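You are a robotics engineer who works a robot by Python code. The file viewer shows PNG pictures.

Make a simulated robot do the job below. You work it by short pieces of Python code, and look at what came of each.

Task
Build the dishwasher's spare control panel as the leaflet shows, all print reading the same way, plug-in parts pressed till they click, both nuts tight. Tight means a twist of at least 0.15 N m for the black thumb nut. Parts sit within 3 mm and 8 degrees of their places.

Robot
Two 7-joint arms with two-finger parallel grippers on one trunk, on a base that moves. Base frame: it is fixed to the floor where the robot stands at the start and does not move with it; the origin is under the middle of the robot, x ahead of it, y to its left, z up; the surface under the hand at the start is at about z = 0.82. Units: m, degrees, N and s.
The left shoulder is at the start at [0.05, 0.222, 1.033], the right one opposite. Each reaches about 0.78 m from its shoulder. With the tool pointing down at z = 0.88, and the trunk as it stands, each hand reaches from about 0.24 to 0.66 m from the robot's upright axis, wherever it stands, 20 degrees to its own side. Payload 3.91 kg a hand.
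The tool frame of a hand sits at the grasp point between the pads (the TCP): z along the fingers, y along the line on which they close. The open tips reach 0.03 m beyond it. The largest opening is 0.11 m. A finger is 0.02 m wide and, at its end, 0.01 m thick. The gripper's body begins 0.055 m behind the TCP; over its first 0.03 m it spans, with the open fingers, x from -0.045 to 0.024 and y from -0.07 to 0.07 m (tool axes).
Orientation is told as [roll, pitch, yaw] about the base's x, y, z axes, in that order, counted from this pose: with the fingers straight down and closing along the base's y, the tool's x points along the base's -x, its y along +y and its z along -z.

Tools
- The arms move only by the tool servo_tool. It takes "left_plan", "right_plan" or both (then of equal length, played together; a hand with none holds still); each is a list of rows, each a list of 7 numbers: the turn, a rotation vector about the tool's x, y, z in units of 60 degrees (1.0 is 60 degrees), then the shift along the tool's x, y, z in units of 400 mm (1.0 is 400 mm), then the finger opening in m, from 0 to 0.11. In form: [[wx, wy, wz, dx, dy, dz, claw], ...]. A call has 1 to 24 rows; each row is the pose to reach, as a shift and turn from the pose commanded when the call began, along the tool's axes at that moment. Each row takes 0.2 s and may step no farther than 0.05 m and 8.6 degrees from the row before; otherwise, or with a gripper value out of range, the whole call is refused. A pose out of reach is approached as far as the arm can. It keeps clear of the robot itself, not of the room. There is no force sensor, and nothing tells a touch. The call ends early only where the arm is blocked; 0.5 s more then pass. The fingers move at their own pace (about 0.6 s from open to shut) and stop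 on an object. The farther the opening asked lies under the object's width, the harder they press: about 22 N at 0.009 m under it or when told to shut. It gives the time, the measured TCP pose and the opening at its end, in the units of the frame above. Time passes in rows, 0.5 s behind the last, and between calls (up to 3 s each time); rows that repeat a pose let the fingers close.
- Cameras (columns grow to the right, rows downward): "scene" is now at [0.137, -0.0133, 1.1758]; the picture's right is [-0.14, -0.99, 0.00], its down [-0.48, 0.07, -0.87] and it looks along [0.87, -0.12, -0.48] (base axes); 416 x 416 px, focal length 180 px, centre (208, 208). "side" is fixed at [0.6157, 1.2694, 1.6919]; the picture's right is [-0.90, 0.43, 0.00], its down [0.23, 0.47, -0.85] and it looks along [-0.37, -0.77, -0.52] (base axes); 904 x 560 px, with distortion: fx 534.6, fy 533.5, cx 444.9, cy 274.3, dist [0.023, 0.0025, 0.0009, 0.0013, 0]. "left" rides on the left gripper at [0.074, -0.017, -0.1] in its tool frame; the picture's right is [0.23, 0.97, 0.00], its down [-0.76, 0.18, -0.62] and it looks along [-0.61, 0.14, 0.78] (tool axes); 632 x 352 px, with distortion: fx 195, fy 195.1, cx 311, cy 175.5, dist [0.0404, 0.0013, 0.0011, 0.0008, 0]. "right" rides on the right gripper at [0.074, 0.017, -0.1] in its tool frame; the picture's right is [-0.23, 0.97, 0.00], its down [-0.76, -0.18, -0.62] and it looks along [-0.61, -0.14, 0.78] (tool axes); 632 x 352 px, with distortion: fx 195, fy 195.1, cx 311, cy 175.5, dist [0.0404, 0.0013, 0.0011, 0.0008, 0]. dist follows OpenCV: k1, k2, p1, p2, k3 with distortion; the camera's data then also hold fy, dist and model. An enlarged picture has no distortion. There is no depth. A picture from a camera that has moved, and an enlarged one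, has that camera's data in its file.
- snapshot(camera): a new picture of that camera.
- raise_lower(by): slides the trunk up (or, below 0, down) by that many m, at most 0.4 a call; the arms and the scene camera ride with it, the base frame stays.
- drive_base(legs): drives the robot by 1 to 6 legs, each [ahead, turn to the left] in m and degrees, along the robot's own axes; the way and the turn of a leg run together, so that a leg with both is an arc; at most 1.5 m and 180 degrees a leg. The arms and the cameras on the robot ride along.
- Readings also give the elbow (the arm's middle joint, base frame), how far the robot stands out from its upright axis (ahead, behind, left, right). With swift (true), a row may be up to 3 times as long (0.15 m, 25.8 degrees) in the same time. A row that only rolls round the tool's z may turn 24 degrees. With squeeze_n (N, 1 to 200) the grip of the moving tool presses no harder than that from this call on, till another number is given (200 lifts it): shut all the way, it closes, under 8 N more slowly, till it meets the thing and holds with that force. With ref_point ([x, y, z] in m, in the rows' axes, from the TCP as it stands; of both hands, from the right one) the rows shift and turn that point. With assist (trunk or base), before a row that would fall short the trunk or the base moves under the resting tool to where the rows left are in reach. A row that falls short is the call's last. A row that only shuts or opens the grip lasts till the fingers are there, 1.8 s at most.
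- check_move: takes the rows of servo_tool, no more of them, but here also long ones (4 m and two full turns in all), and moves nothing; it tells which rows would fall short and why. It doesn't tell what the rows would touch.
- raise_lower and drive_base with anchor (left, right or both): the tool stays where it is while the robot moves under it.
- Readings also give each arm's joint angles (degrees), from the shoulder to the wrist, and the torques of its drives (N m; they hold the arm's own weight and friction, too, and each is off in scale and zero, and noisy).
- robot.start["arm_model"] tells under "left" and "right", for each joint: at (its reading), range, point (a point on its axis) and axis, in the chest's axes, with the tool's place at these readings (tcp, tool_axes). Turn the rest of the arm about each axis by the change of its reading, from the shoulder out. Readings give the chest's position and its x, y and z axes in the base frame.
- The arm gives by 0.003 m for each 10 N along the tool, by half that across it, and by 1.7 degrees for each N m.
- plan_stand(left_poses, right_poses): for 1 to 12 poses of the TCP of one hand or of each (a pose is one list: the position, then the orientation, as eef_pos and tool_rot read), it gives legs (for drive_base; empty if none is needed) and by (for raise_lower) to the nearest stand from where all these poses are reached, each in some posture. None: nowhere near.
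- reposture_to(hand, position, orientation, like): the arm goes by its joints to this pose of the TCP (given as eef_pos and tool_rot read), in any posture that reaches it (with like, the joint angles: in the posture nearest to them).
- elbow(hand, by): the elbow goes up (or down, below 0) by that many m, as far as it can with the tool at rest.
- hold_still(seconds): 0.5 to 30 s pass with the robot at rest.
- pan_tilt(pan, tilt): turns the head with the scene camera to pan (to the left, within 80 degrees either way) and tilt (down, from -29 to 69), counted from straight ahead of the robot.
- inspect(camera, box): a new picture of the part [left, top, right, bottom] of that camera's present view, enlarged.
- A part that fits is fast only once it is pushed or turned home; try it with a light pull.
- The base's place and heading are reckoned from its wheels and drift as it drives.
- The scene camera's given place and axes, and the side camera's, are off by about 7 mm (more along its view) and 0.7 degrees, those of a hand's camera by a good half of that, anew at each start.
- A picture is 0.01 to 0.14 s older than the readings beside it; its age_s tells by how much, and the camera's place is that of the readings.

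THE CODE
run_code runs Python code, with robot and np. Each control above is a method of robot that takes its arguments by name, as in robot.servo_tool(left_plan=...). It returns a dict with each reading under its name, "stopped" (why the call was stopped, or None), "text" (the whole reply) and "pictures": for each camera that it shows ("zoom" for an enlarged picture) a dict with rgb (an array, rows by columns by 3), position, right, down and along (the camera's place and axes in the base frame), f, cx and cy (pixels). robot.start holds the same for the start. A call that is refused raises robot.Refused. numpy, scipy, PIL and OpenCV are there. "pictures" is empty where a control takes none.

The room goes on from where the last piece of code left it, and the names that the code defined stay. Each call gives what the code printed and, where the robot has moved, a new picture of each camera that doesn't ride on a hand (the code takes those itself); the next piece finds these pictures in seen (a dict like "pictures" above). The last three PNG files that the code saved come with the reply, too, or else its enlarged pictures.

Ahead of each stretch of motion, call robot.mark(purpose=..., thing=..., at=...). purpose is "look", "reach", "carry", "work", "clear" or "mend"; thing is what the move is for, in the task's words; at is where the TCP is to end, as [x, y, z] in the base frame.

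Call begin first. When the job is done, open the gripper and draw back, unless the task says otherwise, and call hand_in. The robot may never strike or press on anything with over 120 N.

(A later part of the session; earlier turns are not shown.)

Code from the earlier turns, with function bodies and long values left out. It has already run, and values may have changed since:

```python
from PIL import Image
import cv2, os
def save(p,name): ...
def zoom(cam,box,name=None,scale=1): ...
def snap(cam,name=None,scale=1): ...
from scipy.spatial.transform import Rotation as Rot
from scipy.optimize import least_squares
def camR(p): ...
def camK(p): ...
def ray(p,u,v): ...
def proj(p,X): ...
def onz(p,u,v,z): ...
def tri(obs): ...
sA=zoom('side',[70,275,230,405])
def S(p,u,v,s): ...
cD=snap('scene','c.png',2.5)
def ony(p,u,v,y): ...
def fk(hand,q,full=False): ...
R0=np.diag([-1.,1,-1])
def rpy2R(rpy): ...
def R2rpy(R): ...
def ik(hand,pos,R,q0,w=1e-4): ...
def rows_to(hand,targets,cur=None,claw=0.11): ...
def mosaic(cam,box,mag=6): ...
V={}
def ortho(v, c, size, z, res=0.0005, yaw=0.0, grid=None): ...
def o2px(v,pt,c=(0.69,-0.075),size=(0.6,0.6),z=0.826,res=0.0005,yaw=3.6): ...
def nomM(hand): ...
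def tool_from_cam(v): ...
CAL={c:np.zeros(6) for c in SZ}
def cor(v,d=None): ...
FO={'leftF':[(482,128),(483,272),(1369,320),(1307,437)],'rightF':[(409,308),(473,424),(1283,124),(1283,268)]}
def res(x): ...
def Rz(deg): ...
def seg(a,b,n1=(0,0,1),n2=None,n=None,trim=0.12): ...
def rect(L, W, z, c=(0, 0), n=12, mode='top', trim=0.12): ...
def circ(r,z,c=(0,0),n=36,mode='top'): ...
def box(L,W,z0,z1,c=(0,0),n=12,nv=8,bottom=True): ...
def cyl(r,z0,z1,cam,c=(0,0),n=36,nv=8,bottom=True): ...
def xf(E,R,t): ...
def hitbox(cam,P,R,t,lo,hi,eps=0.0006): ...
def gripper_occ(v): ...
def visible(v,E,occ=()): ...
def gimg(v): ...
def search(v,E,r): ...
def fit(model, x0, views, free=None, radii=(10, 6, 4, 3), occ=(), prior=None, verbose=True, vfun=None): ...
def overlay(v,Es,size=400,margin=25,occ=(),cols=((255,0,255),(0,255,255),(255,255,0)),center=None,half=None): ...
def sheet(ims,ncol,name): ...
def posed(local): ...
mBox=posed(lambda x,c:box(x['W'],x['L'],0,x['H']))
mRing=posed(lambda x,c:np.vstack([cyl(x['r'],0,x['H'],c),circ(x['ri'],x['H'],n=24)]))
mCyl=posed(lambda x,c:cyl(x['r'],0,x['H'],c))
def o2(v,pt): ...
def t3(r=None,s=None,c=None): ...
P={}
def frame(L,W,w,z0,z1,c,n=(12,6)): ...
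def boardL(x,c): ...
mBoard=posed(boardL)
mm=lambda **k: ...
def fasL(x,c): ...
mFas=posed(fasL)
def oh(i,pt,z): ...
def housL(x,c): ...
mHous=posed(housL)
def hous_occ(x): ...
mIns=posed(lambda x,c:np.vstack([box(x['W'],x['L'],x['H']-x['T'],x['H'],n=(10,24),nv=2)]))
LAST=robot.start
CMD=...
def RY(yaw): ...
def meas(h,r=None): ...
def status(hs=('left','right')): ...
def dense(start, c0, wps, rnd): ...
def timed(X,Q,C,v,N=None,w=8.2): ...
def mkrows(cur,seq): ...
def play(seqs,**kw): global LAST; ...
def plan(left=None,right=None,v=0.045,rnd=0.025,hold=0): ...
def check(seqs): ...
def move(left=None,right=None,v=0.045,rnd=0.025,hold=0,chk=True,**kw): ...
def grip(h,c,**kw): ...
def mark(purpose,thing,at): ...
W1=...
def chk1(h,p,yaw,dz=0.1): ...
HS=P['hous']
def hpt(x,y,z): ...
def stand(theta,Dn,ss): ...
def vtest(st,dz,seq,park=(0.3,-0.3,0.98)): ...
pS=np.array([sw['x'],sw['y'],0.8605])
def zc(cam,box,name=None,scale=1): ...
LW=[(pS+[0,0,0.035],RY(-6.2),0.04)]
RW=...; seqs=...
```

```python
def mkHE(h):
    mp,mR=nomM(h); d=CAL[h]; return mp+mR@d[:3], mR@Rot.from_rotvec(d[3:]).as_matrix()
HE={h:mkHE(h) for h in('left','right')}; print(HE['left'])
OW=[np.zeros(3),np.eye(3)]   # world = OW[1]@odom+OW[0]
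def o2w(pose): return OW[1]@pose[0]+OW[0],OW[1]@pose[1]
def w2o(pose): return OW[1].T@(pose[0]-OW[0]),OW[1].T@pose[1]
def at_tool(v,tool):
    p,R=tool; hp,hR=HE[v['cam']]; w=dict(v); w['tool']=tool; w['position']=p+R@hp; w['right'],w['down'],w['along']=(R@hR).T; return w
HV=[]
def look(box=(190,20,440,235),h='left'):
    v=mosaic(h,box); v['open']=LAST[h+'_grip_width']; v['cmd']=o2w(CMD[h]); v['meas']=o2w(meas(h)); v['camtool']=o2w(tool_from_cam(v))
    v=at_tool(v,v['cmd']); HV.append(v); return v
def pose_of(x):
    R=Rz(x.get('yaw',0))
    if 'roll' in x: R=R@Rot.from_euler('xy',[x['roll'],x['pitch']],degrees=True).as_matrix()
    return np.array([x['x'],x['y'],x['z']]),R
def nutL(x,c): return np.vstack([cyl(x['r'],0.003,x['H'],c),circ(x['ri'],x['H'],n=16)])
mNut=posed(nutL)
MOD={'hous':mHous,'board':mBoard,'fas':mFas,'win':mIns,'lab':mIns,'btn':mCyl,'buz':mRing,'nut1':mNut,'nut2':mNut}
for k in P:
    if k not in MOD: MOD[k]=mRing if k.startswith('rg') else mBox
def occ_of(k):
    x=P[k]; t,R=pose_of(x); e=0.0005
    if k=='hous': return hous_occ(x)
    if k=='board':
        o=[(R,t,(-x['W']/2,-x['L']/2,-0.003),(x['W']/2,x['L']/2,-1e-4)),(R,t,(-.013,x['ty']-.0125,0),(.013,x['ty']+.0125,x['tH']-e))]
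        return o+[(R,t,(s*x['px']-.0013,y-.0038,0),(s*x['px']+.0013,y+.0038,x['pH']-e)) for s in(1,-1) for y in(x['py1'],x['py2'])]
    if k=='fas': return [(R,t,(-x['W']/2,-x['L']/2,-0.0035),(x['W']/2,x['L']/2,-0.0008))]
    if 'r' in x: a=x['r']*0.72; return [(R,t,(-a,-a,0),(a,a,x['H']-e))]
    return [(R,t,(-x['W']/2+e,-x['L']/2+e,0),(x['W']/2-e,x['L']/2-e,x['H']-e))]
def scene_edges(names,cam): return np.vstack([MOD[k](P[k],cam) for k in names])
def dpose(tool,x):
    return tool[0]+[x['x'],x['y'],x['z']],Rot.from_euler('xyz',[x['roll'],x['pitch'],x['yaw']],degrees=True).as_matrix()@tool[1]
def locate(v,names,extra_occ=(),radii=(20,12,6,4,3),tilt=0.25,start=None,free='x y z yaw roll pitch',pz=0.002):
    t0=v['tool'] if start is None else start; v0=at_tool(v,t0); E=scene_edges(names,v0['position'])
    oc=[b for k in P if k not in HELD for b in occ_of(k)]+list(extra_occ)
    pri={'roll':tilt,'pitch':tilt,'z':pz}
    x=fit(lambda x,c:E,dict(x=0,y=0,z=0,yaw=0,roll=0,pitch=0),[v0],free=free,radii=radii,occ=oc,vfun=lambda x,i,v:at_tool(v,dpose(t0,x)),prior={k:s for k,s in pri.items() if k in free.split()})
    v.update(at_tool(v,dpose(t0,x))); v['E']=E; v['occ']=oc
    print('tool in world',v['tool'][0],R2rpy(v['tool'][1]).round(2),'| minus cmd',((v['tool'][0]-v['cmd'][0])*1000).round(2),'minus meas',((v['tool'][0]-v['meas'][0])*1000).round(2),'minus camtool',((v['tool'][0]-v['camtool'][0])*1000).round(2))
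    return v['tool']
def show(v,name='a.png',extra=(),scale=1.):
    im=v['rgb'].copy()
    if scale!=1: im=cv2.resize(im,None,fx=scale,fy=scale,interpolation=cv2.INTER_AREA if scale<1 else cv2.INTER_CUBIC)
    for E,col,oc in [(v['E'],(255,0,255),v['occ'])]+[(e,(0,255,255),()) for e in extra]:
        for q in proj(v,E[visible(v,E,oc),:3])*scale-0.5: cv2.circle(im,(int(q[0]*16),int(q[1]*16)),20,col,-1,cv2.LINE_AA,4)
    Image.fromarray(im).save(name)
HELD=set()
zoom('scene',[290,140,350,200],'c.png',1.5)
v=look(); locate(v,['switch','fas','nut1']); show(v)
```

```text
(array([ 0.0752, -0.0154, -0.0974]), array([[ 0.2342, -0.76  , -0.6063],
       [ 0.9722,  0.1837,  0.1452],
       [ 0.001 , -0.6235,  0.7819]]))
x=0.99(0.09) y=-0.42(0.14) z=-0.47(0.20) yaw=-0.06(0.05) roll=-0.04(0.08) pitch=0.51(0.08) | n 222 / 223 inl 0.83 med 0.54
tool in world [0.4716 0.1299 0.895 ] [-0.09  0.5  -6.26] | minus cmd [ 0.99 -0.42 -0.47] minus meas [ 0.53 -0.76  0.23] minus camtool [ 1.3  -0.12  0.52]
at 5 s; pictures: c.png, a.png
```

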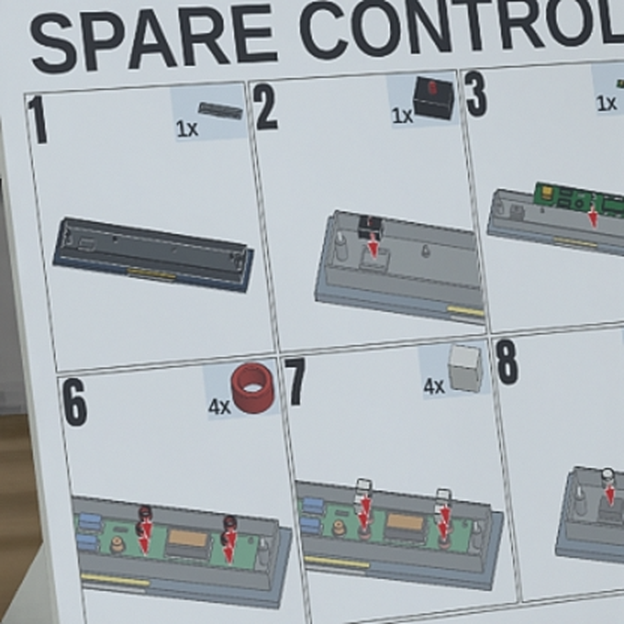

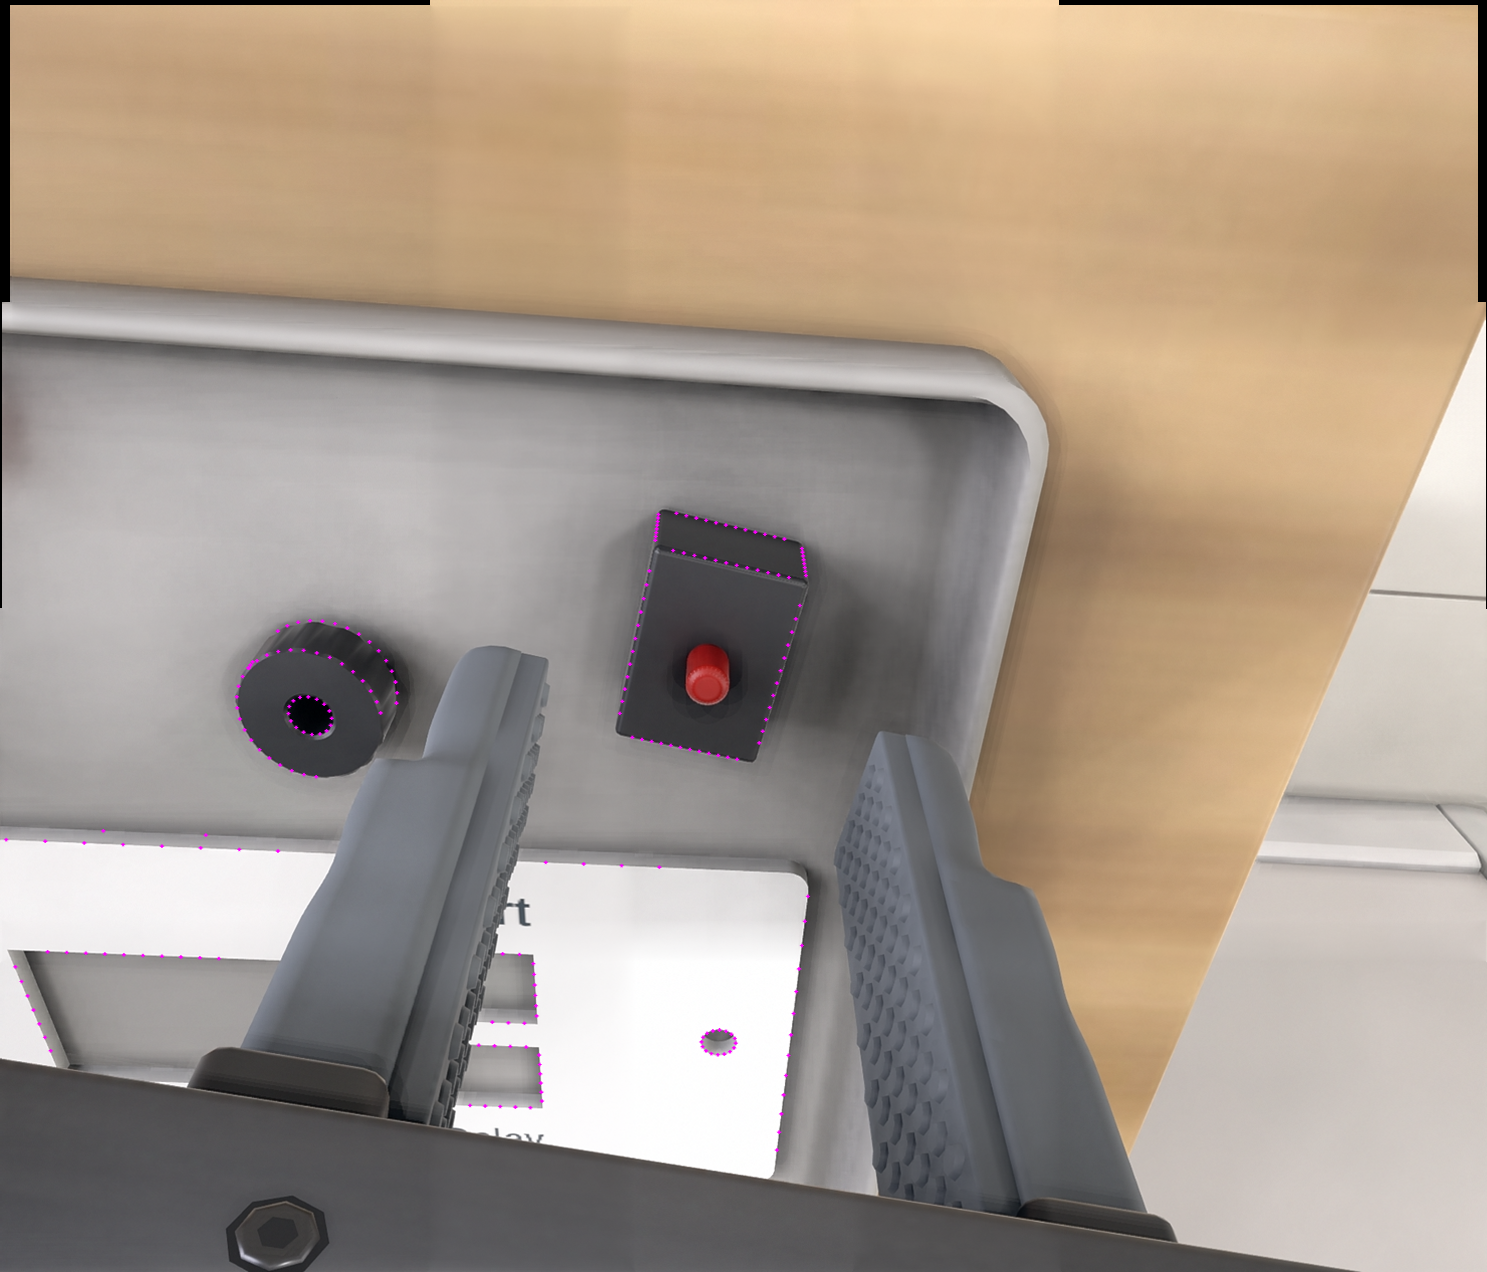

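```python
def inpad(v,uv,z=0.03):
    w=at_tool(v,(np.zeros(3),np.eye(3))); return onz(w,*uv,z)*1000
print([inpad(v,q) for q in((549,658),(879,732),(834,861))],[inpad(V['leftF'],q) for q in FO['leftF']])
def corr(v):
    # shift and yaw to add to a wanted world pose so that the true hand gets there
    dp=v['cmd'][0]-v['tool'][0]; dy=np.degrees(Rot.from_matrix(v['cmd'][1]@v['tool'][1].T).as_rotvec()[2]); return dp,dy
OFF=[np.zeros(3),0.]
def T(p,yaw,claw=None,R=None):
    R=RY(yaw) if R is None else R
    q,Ro=w2o((np.array(p,float)+OFF[0],Rz(OFF[1])@R)); return (q,Ro,claw)
OFF[:]=corr(v); OFF[0]=OFF[0]*0.7
mark('reach','switch',pS)
move(left=[T(pS,-6.2,0.032)],v=0.02)
grip('left',0.0); status(['left'])
v2=look((240,70,400,200)); locate(v2,['fas','nut1'],radii=(10,6,4,3)); show(v2,extra=[mBox(P['switch'],v2['position'])])
```

```text
[array([  9.7456, -20.6804,  30.    ]), array([ 9.4387, 20.4476, 30.    ]), array([-10.7016,  20.792 ,  30.    ])] [array([  9.6262, -55.0379,  30.    ]), array([ -9.6785, -55.1026,  30.    ]), array([ 9.7128, 54.9797, 30.    ]), array([-9.7311, 55.1896, 30.    ])]
left pos [0.4702 0.1303 0.8601] rpy [0.0, 0.0, -6.1] err mm [ 0.3 -0.3 -0.7] rot [0.   0.   0.04] w 0.0211 elbow [0.3108, 0.3682, 1.056] q [96.1, 33.3, -95.4, 93.3, -85.0, 87.7, -126.4]
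t 6.6 base [0.0017, 0.0009, -0.0] chest [0.0002, -0.0003, 1.0343] stopped None
x=0.57(0.99) y=-0.22(0.37) z=0.12(1.11) yaw=-0.16(0.35) roll=-0.01(0.24) pitch=-0.03(0.23) | n 24 / 27 inl 0.96 med 0.22
tool in world [0.4705 0.1304 0.8609] [-0.01 -0.03 -6.31] | minus cmd [ 0.57 -0.22  0.12] minus meas [0.31 0.12 0.85] minus camtool [ 0.04 -0.46  1.65]
at 7 s; pictures: scene, side, a.png
```

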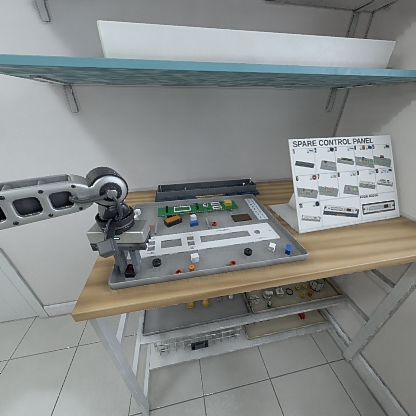

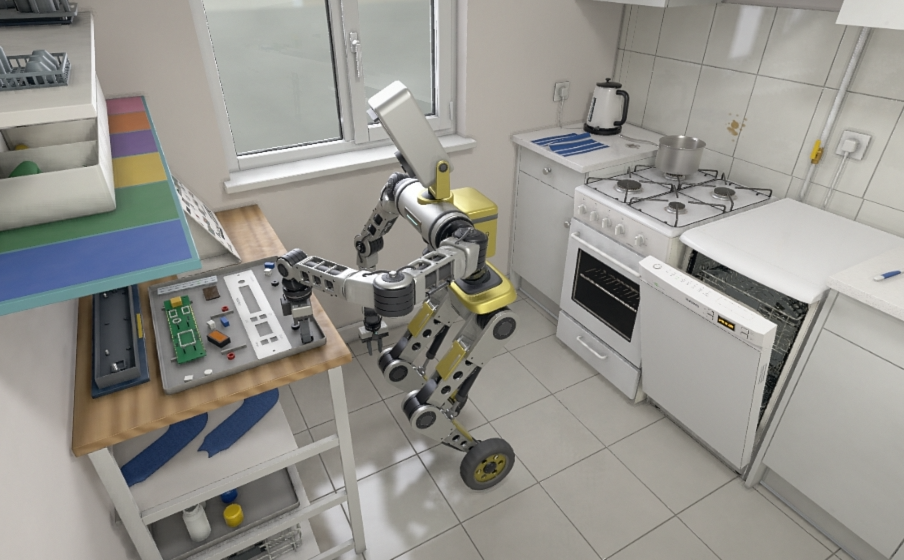

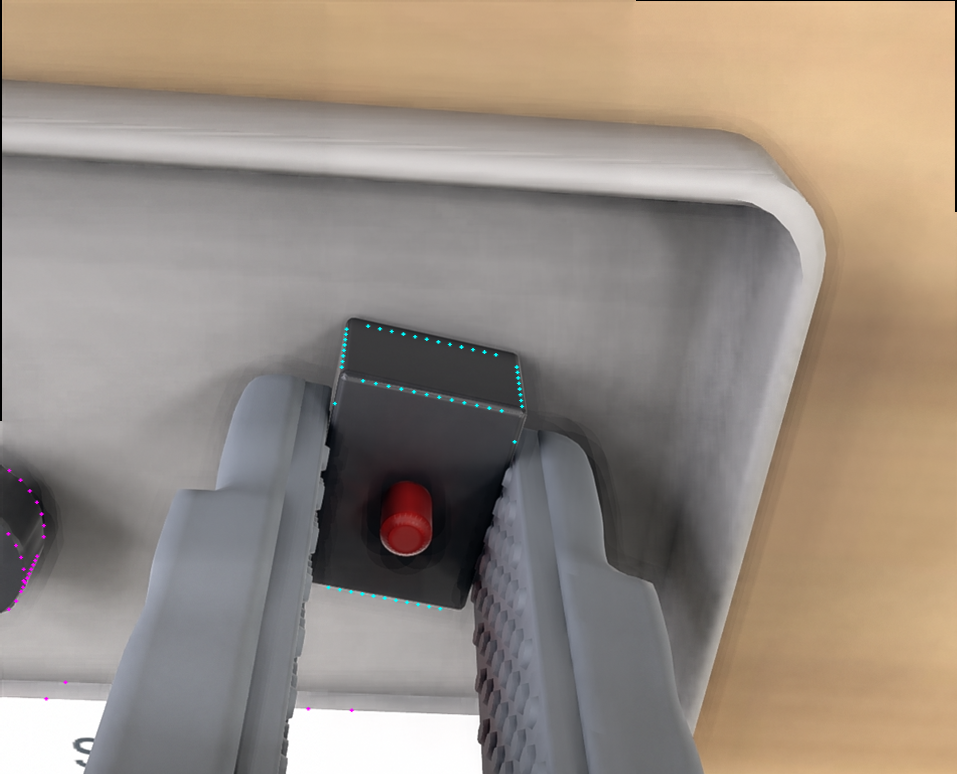

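```python
def hand_view(v): return at_tool(v,(np.zeros(3),RY(0)))
def rel(k,tool):
    t,R=pose_of(P[k]); Rh=tool[1]@R0.T; q=Rh.T@(t-tool[0]); e=Rot.from_matrix(Rh.T@R).as_euler('ZYX',degrees=True)
    return dict(P[k],x=q[0],y=q[1],z=q[2],yaw=e[0] if 'yaw' in P[k] else 0)
HELD={'switch'}
G=fit(mBox,dict(rel('switch',v2['tool']),L=.030,W=.022,H=.015),[hand_view(v2)],free='x y yaw z L W',radii=(6,4,3),prior={'z':0.0003})
def resync(hs=('left','right')):
    for h in hs: CMD[h]=(meas(h)[0],RY(LAST[h+'_tool_rot'][2]))
def ride(r,old):
    # carry the commanded poses along with the chest
    global LAST
    LAST=r
    b0,b1=old['robot x, y, heading'],r['robot x, y, heading']; dz=r['chest position'][2]-old['chest position'][2]
    for h in CMD:
        p,R=CMD[h]; Q=Rz(b1[2]-b0[2]); CMD[h]=(Q@(p-[b0[0],b0[1],0])+[b1[0],b1[1],dz],Q@R)
mark('carry','switch',CMD['left'][0]+[0,0,0.1])
old=LAST; r=robot.raise_lower(by=0.1); ride(r,old); status(); print(r['stands out'])
FAR=stand(32,0.52,0.01); print(FAR)
def simlegs(legs,s=(0,0,0),n=12):
    x,y,h=s; out=[]
    for d,a in legs:
        for i in range(n):
            hm=np.radians(h+a/n/2); x+=d/n*np.cos(hm); y+=d/n*np.sin(hm); h+=a/n; out.append((x,y,h))
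    return np.array(out)
b0=LAST['robot x, y, heading']
mk=lambda u:[[0.05,u[0]],[u[1],0],[0.16,FAR[1]-u[0]-b0[2]]]
s=least_squares(lambda u:simlegs(mk(u),b0)[-1,:2]-FAR[0][:2],[-60,0.2]); LEGS=mk(s.x); print(LEGS)
tr=simlegs(LEGS,b0)
for n,q in {'lhand':(0.27,0.36),'relbow':(0.135,-0.367),'rhand':(0.15,-0.373),'lknee':(0.11,0.2),'rknee':(0.11,-0.2)}.items():
    w=np.array([(Rz(h)@[*q,0])[:2]+[x,y] for x,y,h in tr]); print(n,w[::5].round(2).tolist(),w[-1])
zs=zc('side',[330,200,590,500],'a.png',1.3)
```

```text
x=-0.66(0.48) y=-0.07(0.14) yaw=90.55(0.41) z=-37.74(0.80) L=29.50(0.23) W=21.40(0.16) | n 53 / 53 inl 0.91 med 0.19
left pos [0.4705 0.1301 0.9594] rpy [0.1, 0.1, -6.1] err mm [ 0.6 -0.5  0.2] rot [0.11 0.09 0.04] w 0.0211 elbow [0.3096, 0.3681, 1.1604] q [96.9, 33.2, -96.3, 93.3, -84.4, 87.2, -126.5]
right pos [ 0.1496 -0.3721  0.4095] rpy [-0.1, 0.2, -90.1] err mm [-0.4 -2.1  1.1] rot [ 0.2  0.1 -0.1] w 0.0305 elbow [0.1347, -0.3727, 0.8907] q [21.3, 33.1, -121.4, 40.8, -127.1, 3.2, -26.9]
t 8.4 base [0.0017, 0.0009, -0.0] chest [-0.0003, 0.0002, 1.1327] stopped None
[0.518, 0.293, 0.432, 0.44]
(array([ 0.2378, -0.3009,  0.    ]), np.float64(-28.59746723911714))
[[0.05, np.float64(-62.619386876267995)], [np.float64(0.18509876314044196), 0], [0.16, np.float64(34.02191963715086)]]
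lhand [[0.31, 0.33], [0.44, 0.16], [0.49, -0.05], [0.51, -0.15], [0.55, -0.22], [0.59, -0.24], [0.63, -0.18], [0.65, -0.11]] [ 0.6471 -0.114 ]
relbow [[0.11, -0.38], [-0.05, -0.39], [-0.2, -0.33], [-0.19, -0.37], [-0.16, -0.44], [-0.09, -0.52], [0.03, -0.62], [0.18, -0.69]] [ 0.1806 -0.6877]
rhand [[0.12, -0.38], [-0.04, -0.4], [-0.19, -0.35], [-0.19, -0.38], [-0.16, -0.45], [-0.09, -0.54], [0.04, -0.64], [0.19, -0.7]] [ 0.1909 -0.7001]
lknee [[0.13, 0.19], [0.22, 0.11], [0.27, -0.01], [0.3, -0.08], [0.33, -0.15], [0.37, -0.19], [0.4, -0.19], [0.43, -0.18]] [ 0.4301 -0.1779]
rknee [[0.1, -0.21], [0.02, -0.23], [-0.07, -0.22], [-0.06, -0.27], [-0.02, -0.34], [0.03, -0.41], [0.13, -0.48], [0.24, -0.53]] [ 0.2386 -0.5291]
at 8 s; pictures: scene, side, a.png
```

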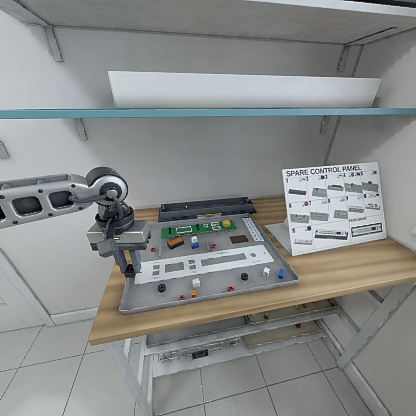

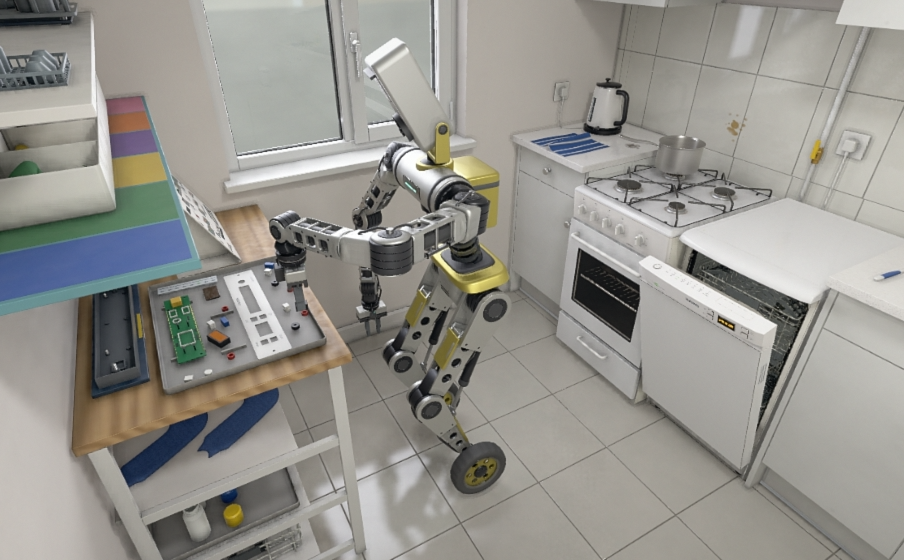

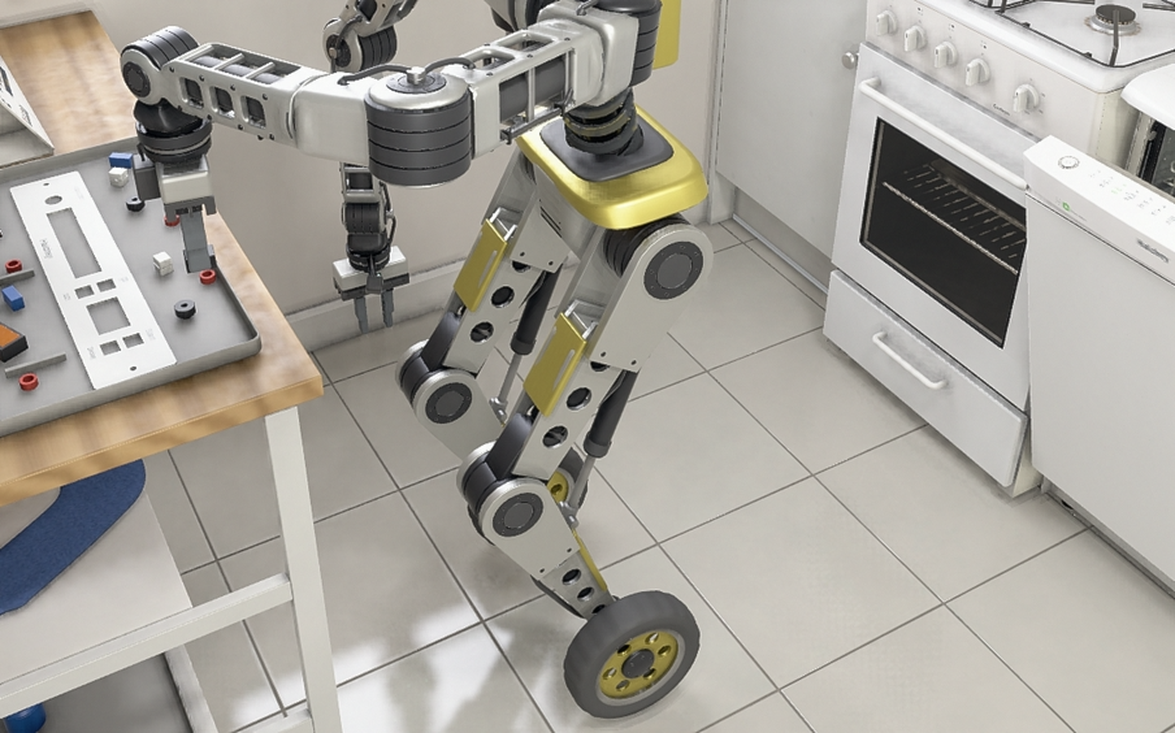

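```python
print('knee',ony(zs,517/1.3,513/1.3,0.17),ony(zs,517/1.3,513/1.3,0.2),'wheel',ony(zs,640/1.3,664/1.3,0.19))
mark('carry','switch',(0.647,-0.114,0.95))
move(left=[((0.28,0.37,0.95),RY(60))])
status(['left'])
def drive(legs):
    old=LAST; r=robot.drive_base(legs=[[float(a),float(b)] for a,b in legs]); ride(r,old)
    if r['stopped']: print(r['text'])
    return r
drive(LEGS); status(); print(LAST['stands out'])
```

```text
knee [0.1453 0.17   0.4597] [0.1582 0.2    0.4934] wheel [-0.0346  0.19    0.0905]
left pos [0.28   0.3701 0.9506] rpy [-0.2, 0.0, 60.1] err mm [0.  0.1 0.6] rot [-0.1  -0.17  0.1 ] w 0.0211 elbow [0.0369, 0.5195, 1.1315] q [97.4, 97.1, -95.0, 132.3, -89.1, 92.1, -84.7]
t 10.8 base [0.0017, 0.0009, -0.0] chest [-0.0003, 0.0003, 1.1328] stopped None
left pos [ 0.6571 -0.1039  0.9496] rpy [-0.2, 0.0, 31.3] err mm [ 1.9  0.7 -0.8] rot [-0.17 -0.1   0.2 ] w 0.0211 elbow [0.5149, 0.1471, 1.1297] q [97.1, 97.0, -94.9, 132.4, -89.2, 92.0, -84.6]
right pos [ 0.1862 -0.6926  0.4106] rpy [-0.2, 0.1, -118.8] err mm [ 2.4 -3.   1.8] rot [0.18 0.13 0.1 ] w 0.0305 elbow [0.1737, -0.6861, 0.8882] q [21.2, 33.4, -120.7, 41.3, -127.6, 3.6, -27.1]
t 16.8 base [0.2332, -0.2932, -28.9] chest [0.235, -0.2945, 1.1332] stopped None
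[0.341, 0.293, 0.582, 0.441]
at 17 s; pictures: scene, side
```

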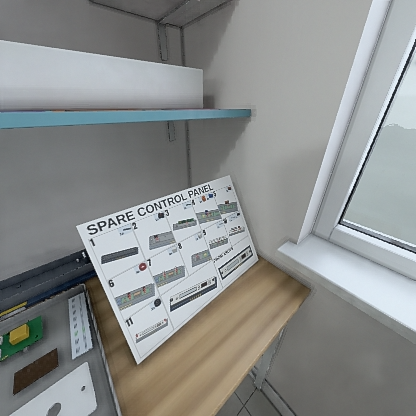

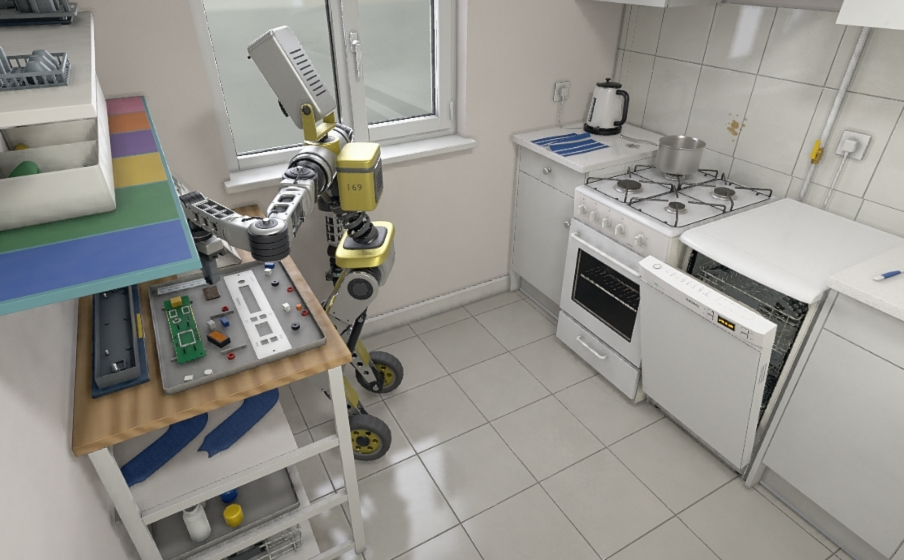

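```python
mark('look','housing',CMD['left'][0])
old=LAST; r=robot.pan_tilt(pan=48,tilt=45); LAST=r if 'left_eef_pos' in r else LAST
CMD['left']=(meas('left')[0],CMD['left'][1]); CMD['right']=(meas('right')[0],CMD['right'][1])
def coarse(v,names,rng=0.008,step=0.001,yaws=(0,)):
    t0=v['tool']; E=scene_edges(names,v['position']); oc=[b for k in P if k not in HELD for b in occ_of(k)]; E=E[visible(v,E,oc)]
    g=cv2.GaussianBlur(v['rgb'].astype(np.float32),(0,0),1.5); gx=cv2.Sobel(g,-1,1,0);gy=cv2.Sobel(g,-1,0,1)
    cl=lambda a:cv2.GaussianBlur(np.clip(a.sum(2),0,200),(0,0),3)
    d=[cl(abs(gx*np.cos(a)+gy*np.sin(a))) for a in np.arange(4)*np.pi/4]; d=np.stack(d)
    uv=proj(v,E[:,:3]); t=proj(v,E[:,:3]+1e-4*E[:,3:6])-uv; k=(np.round((np.arctan2(t[:,1],t[:,0])+np.pi/2)/(np.pi/4))%4).astype(int)
    best=(-1,); h,w=g.shape[:2]
    for yw in yaws:
      for dx in np.arange(-rng,rng+1e-6,step):
        for dy in np.arange(-rng,rng+1e-6,step):
            tl=(t0[0]+[dx,dy,0],Rz(yw)@t0[1]); q=proj(at_tool(v,tl),E[:,:3]).astype(int)
            s=d[k,q[:,1].clip(0,h-1),q[:,0].clip(0,w-1)].mean()
            if s>best[0]: best=(s,tl,dx,dy,yw)
    print('coarse',best[0],best[2:]); return best[1]
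def rebase(v):
    # set odometry->world so that the commanded pose maps to the located one (x,y,z,yaw)
    pc,Rc=CMD['left']; pw,Rw=v['tool']; Q=Rz(np.degrees(Rot.from_matrix(Rw@Rc.T).as_rotvec()[2]))
    OW[:]=[pw-Q@pc,Q]; OFF[:]=[np.zeros(3),0.]; v['cmd']=o2w(CMD['left'])
    b=LAST['robot x, y, heading']; print('base in world',(Q@[b[0],b[1],0]+OW[0])[:2],'dz',OW[0][2].round(4),'dyaw',np.degrees(np.arctan2(Q[1,0],Q[0,0])).round(2))
v=look((130,20,500,235)); nm=['fas','board','relA','key2','disp','win','rg2']
st=coarse(v,nm,0.012,0.001,(-1,0,1)); locate(v,nm,start=st,radii=(10,6,4,3)); rebase(v); show(v,scale=0.7)
G=fit(mBox,G,[hand_view(v)],free='x y yaw',radii=(6,4,3))
```

```text
coarse 115.21423877756216 (np.float64(1.0408340855860843e-17), np.float64(-0.011), 0)
x=0.71(0.06) y=1.77(0.05) z=0.69(0.04) yaw=-0.18(0.01) roll=-0.58(0.02) pitch=0.31(0.02) | n 989 / 1006 inl 0.91 med 0.39
tool in world [ 0.6575 -0.113   0.9506] [-0.33  0.57 30.92] | minus cmd [ 0.71 -9.23  0.69] minus meas [ 0.71 -9.23  0.69] minus camtool [-0.58 -8.93  0.29]
base in world [ 0.2336 -0.3014] dz 0.0007 dyaw -0.18
x=-0.70(0.04) y=-0.04(0.12) yaw=90.73(0.47) | n 49 / 53 inl 0.98 med 0.41
at 18 s; pictures: scene, side, a.png
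```

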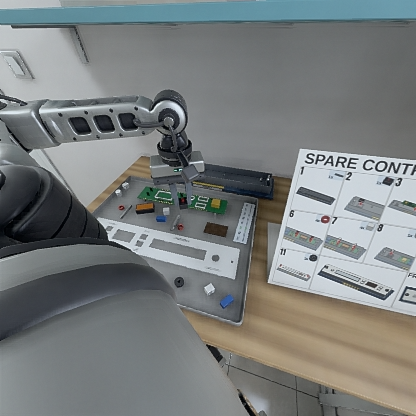

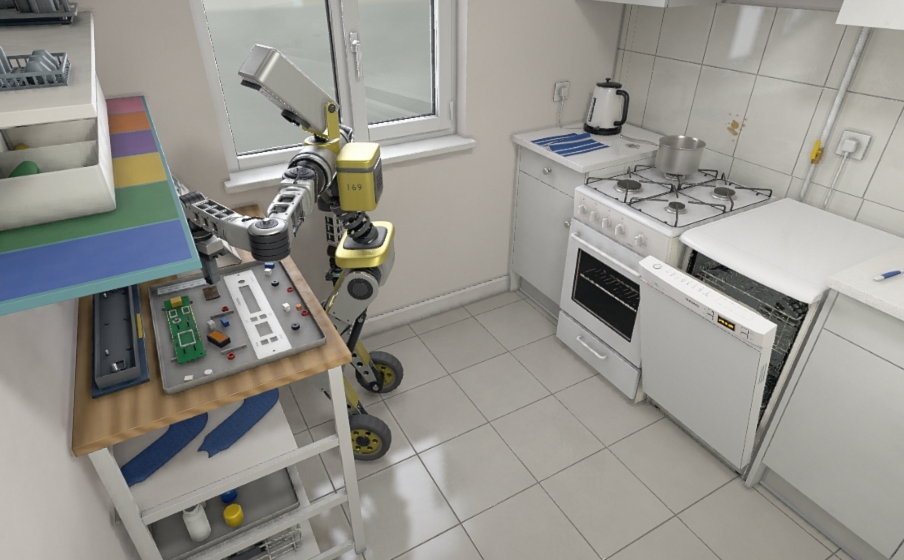

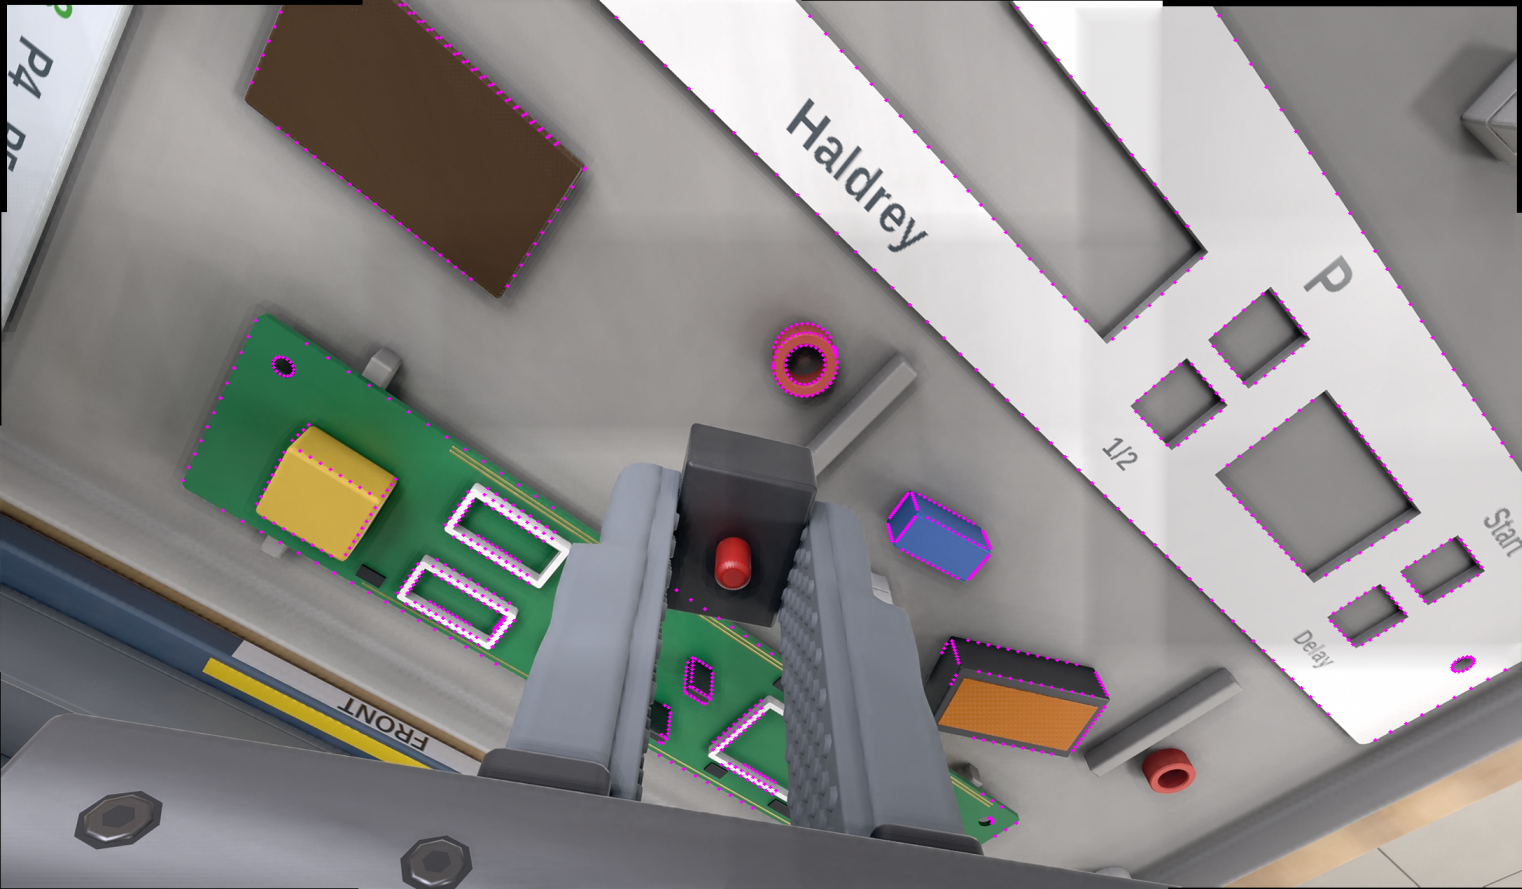

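```python
def hloc(X): return (Rz(-HS['yaw'])@(np.atleast_2d(X)-[HS['x'],HS['y'],0]).T).T
print('baseboard',hloc([onz(W1[0],u/2.5,v_/2.5,0) for u,v_ in((122,792),(180,785))]))
print('table back',hloc([onz(cor(dict(sA,cam='side',pos0=np.array(sA['position']),R0=camR(sA))),u/1.3,v_/1.3,0.8207) for u,v_ in((191,135),(168,700))]))
def sceneview(box,mag=6):
    w=cor(mosaic('scene',box,mag)); w['position']=OW[1]@w['position']+OW[0]
    for k in('right','down','along'): w[k]=OW[1]@w[k]
    return w
sv=sceneview([150,140,330,300])
def sloc(sv,names,radii=(8,5,3)):
    E=scene_edges(names,sv['position']); oc=[b for k in P if k not in HELD for b in occ_of(k)]
    def vf(x,i,v):
        w=dict(v); R=Rot.from_euler('xyz',[x['roll'],x['pitch'],x['yaw']],degrees=True).as_matrix(); w['position']=v['position']+[x['x'],x['y'],x['z']]
        for k in('right','down','along'): w[k]=R@v[k]
        return w
    x=fit(lambda x,c:E,dict(x=0,y=0,z=0,yaw=0,roll=0,pitch=0),[sv],radii=radii,occ=oc,vfun=vf,prior={'x':.003,'y':.003,'z':.002,'roll':.3,'pitch':.3,'yaw':.4})
    w=vf(x,0,sv); w['E']=E; w['occ']=oc; return w
sv=sloc(sv,['hous','board','fas','lab','win','relB','key4']); show(sv,'a.png',scale=1.3)
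zb=sceneview([40,0,130,90]); Image.fromarray(zb['rgb']).resize((zb['rgb'].shape[1]*2,zb['rgb'].shape[0]*2)).save('b.png')
Image.fromarray(cD['rgb'][60:140,40:120]).resize((800,800),Image.BICUBIC).save('c.png')
```

```text
baseboard [[0.0884 1.0225 0.    ]
 [0.0803 0.8841 0.    ]]
table back [[ 0.0944 -0.244   0.8207]
 [ 0.094   0.2163  0.8207]]
x=-0.43(0.17) y=1.00(0.21) z=0.27(0.35) yaw=-0.04(0.01) roll=-0.04(0.02) pitch=0.07(0.03) | n 1572 / 1827 inl 0.83 med 0.22
at 18 s; pictures: a.png, b.png, c.png
```

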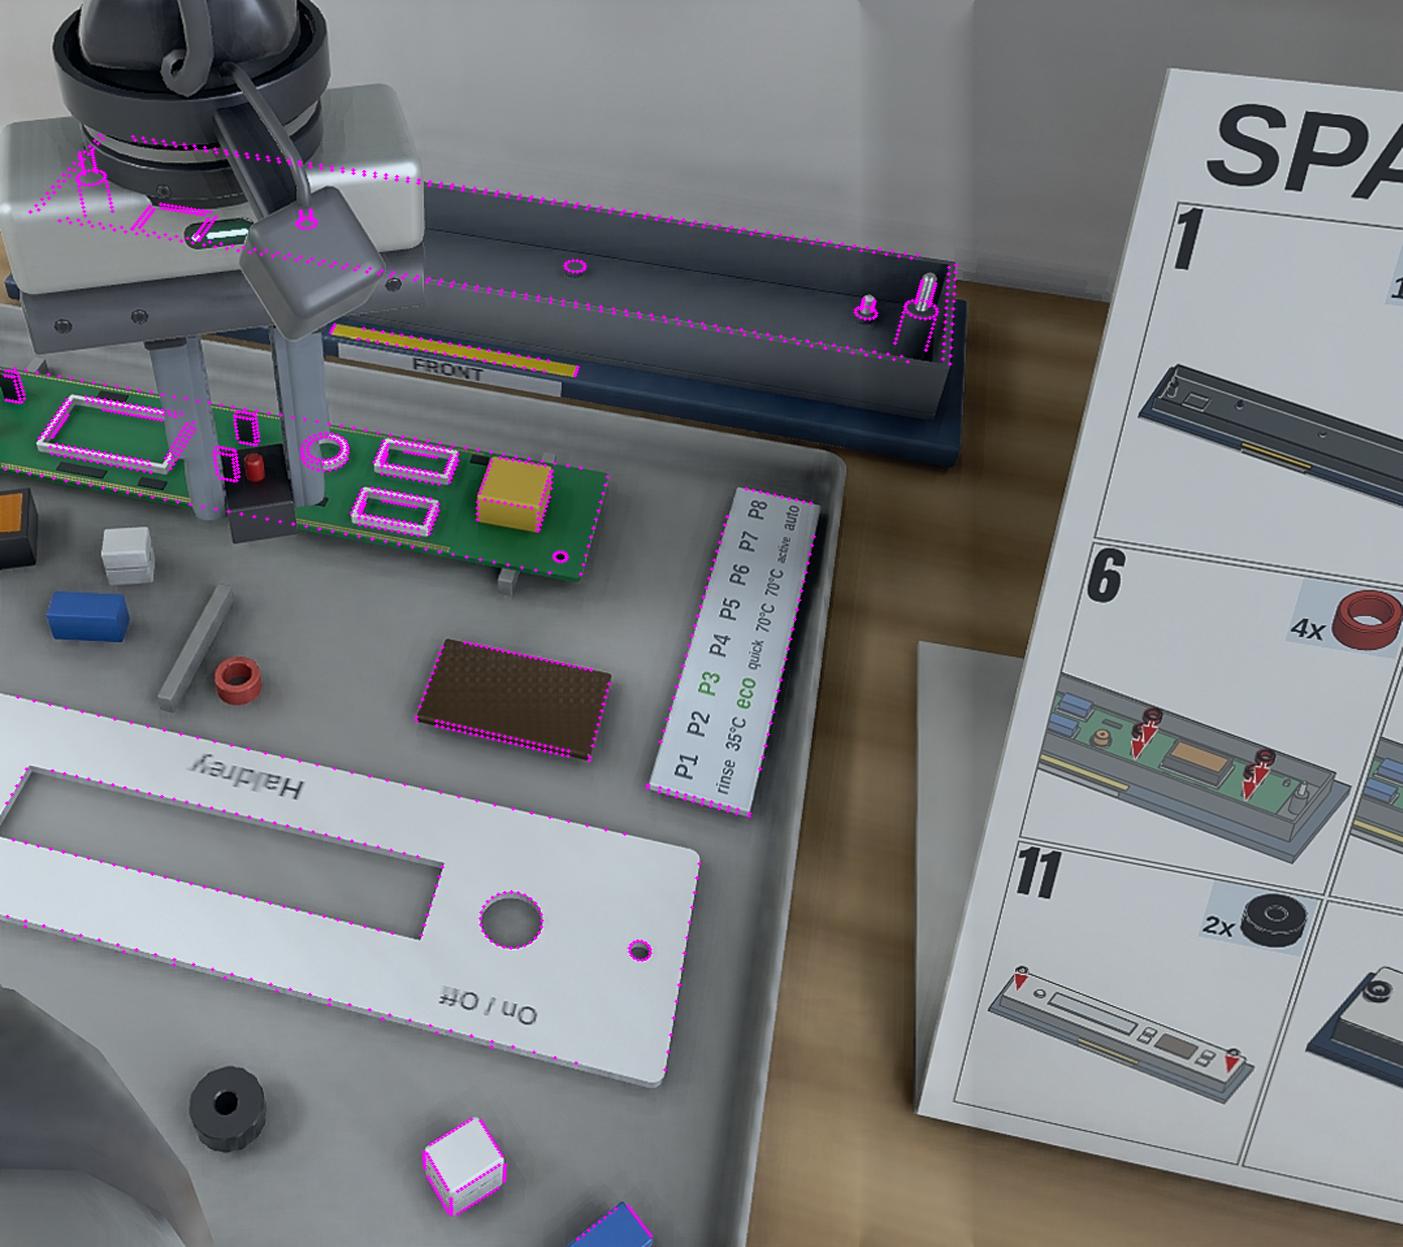

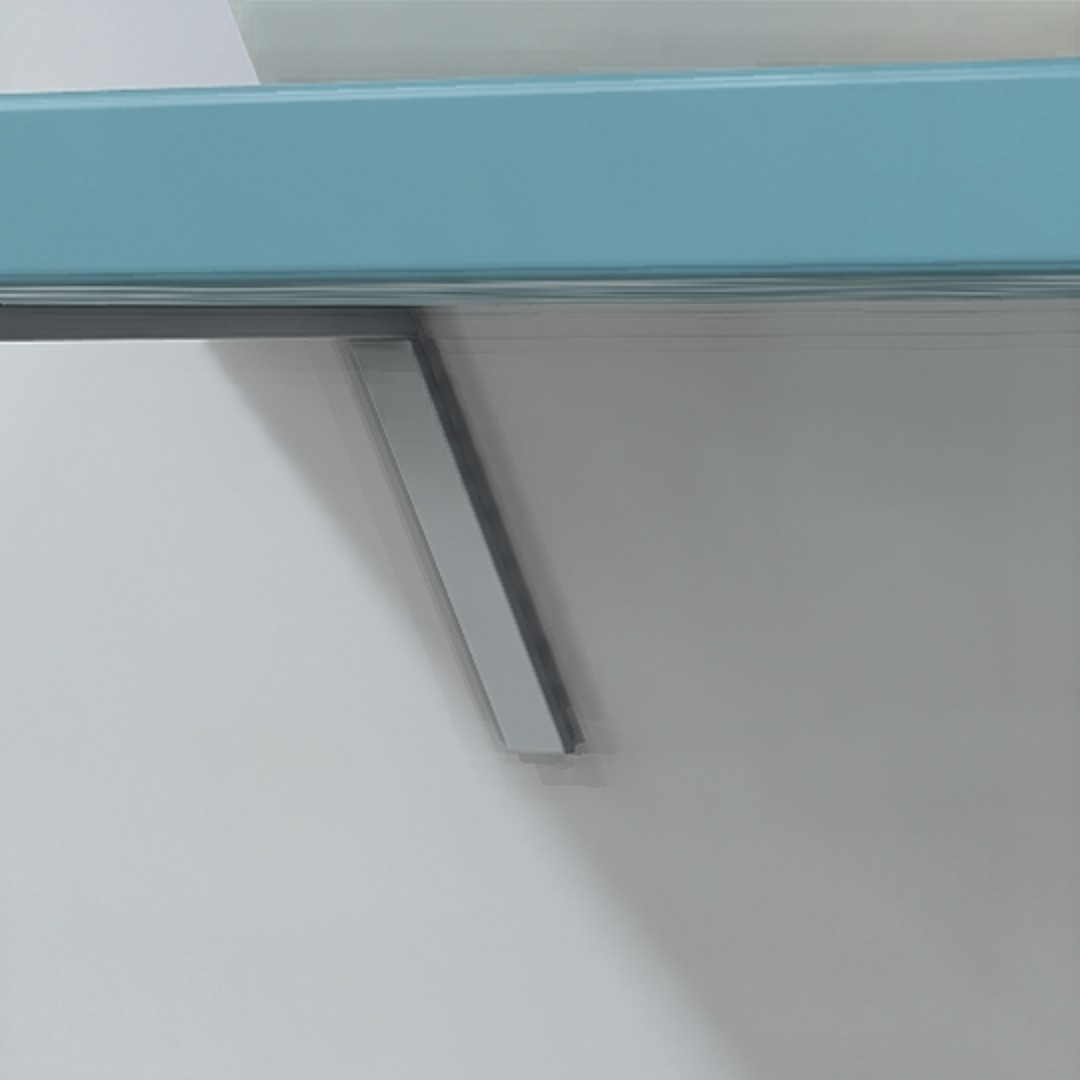

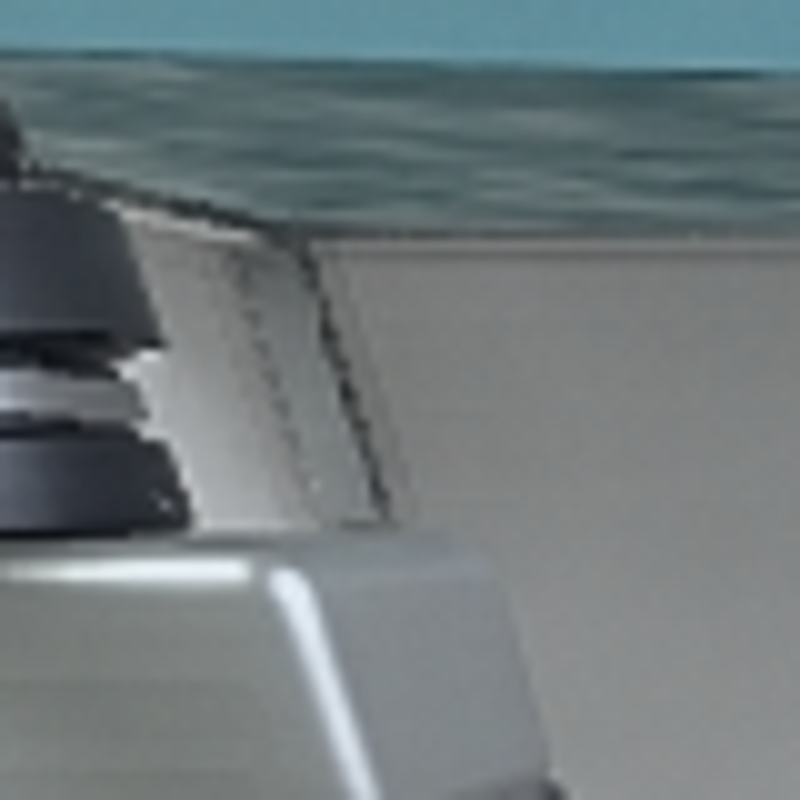

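```python
print(sv['position'],[hloc(onz(zb,270,v_/2,z)) for v_,z in((276,1.245),(276,1.25),(85,1.27),(85,1.275))])
def tool_for(G,ppos,pyaw):
    # tool position and yaw that put the held part at ppos, pyaw (world)
    ty=pyaw-G.get('yaw',0); return np.array(ppos)-Rz(ty)@np.array([G['x'],G['y'],G['z']]),ty
HY=HS['yaw']
G['yaw']=90.3
tp,ty=tool_for(G,hpt(0,HS['ky'],HS['kz']+0.012),HY+180); print(tp,ty)
mark('carry','switch',tp)
move(left=[T([tp[0],tp[1],0.935],ty),T(tp,ty)],rnd=0.02); status(['left'])
def held_occ(v,G,k):
    p,R=v['tool']; Rh=R@R0.T; t,Rg=pose_of(G); e=0.001
    a,b=(G['r'],G['r']) if 'r' in G else (G['W']/2,G['L']/2)
    return [(Rh@Rg,p+Rh@t,(-a-e,-b-e,-e/2),(a+e,b+e,G['H']+e))]
def inworld(v,G):
    p,R=v['tool']; Rh=R@R0.T; t,Rg=pose_of(G); return p+Rh@t,Rh@Rg
v=look((150,20,480,235)); locate(v,['hous'],held_occ(v,G,'switch'),radii=(16,10,6,4,3)); show(v,scale=0.8)
```

```text
[ 0.3584 -0.2892  1.2457] [array([[-0.5901, -0.1764,  1.245 ]]), array([[-0.2519,  0.1235,  1.25  ]]), array([[-0.1751,  0.1805,  1.27  ]]), array([[-0.097 ,  0.2475,  1.275 ]])]
[0.8979 0.0561 0.892 ] 93.10253276088285
left pos [0.8978 0.0685 0.8919] rpy [-0.3, 0.4, 93.5] err mm [1.2 2.4 0.6] rot [-0.38 -0.32  0.22] w 0.0211 elbow [0.613, 0.0745, 1.1215] q [85.5, 73.1, -95.8, 49.4, -84.1, 81.2, -82.0]
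t 20.8 base [0.2335, -0.2934, -28.9] chest [0.2351, -0.2947, 1.1332] stopped None
x=0.82(0.08) y=1.02(0.08) z=0.90(0.06) yaw=-0.00(0.03) roll=-0.82(0.07) pitch=-0.37(0.11) | n 186 / 200 inl 0.88 med 0.22
tool in world [0.8987 0.0571 0.8929] [-0.33  0.84 93.09] | minus cmd [0.82 1.02 0.9 ] minus meas [-0.36 -1.42  0.29] minus camtool [-0.37 -0.57 -0.78]
at 21 s; pictures: scene, side, a.png
```

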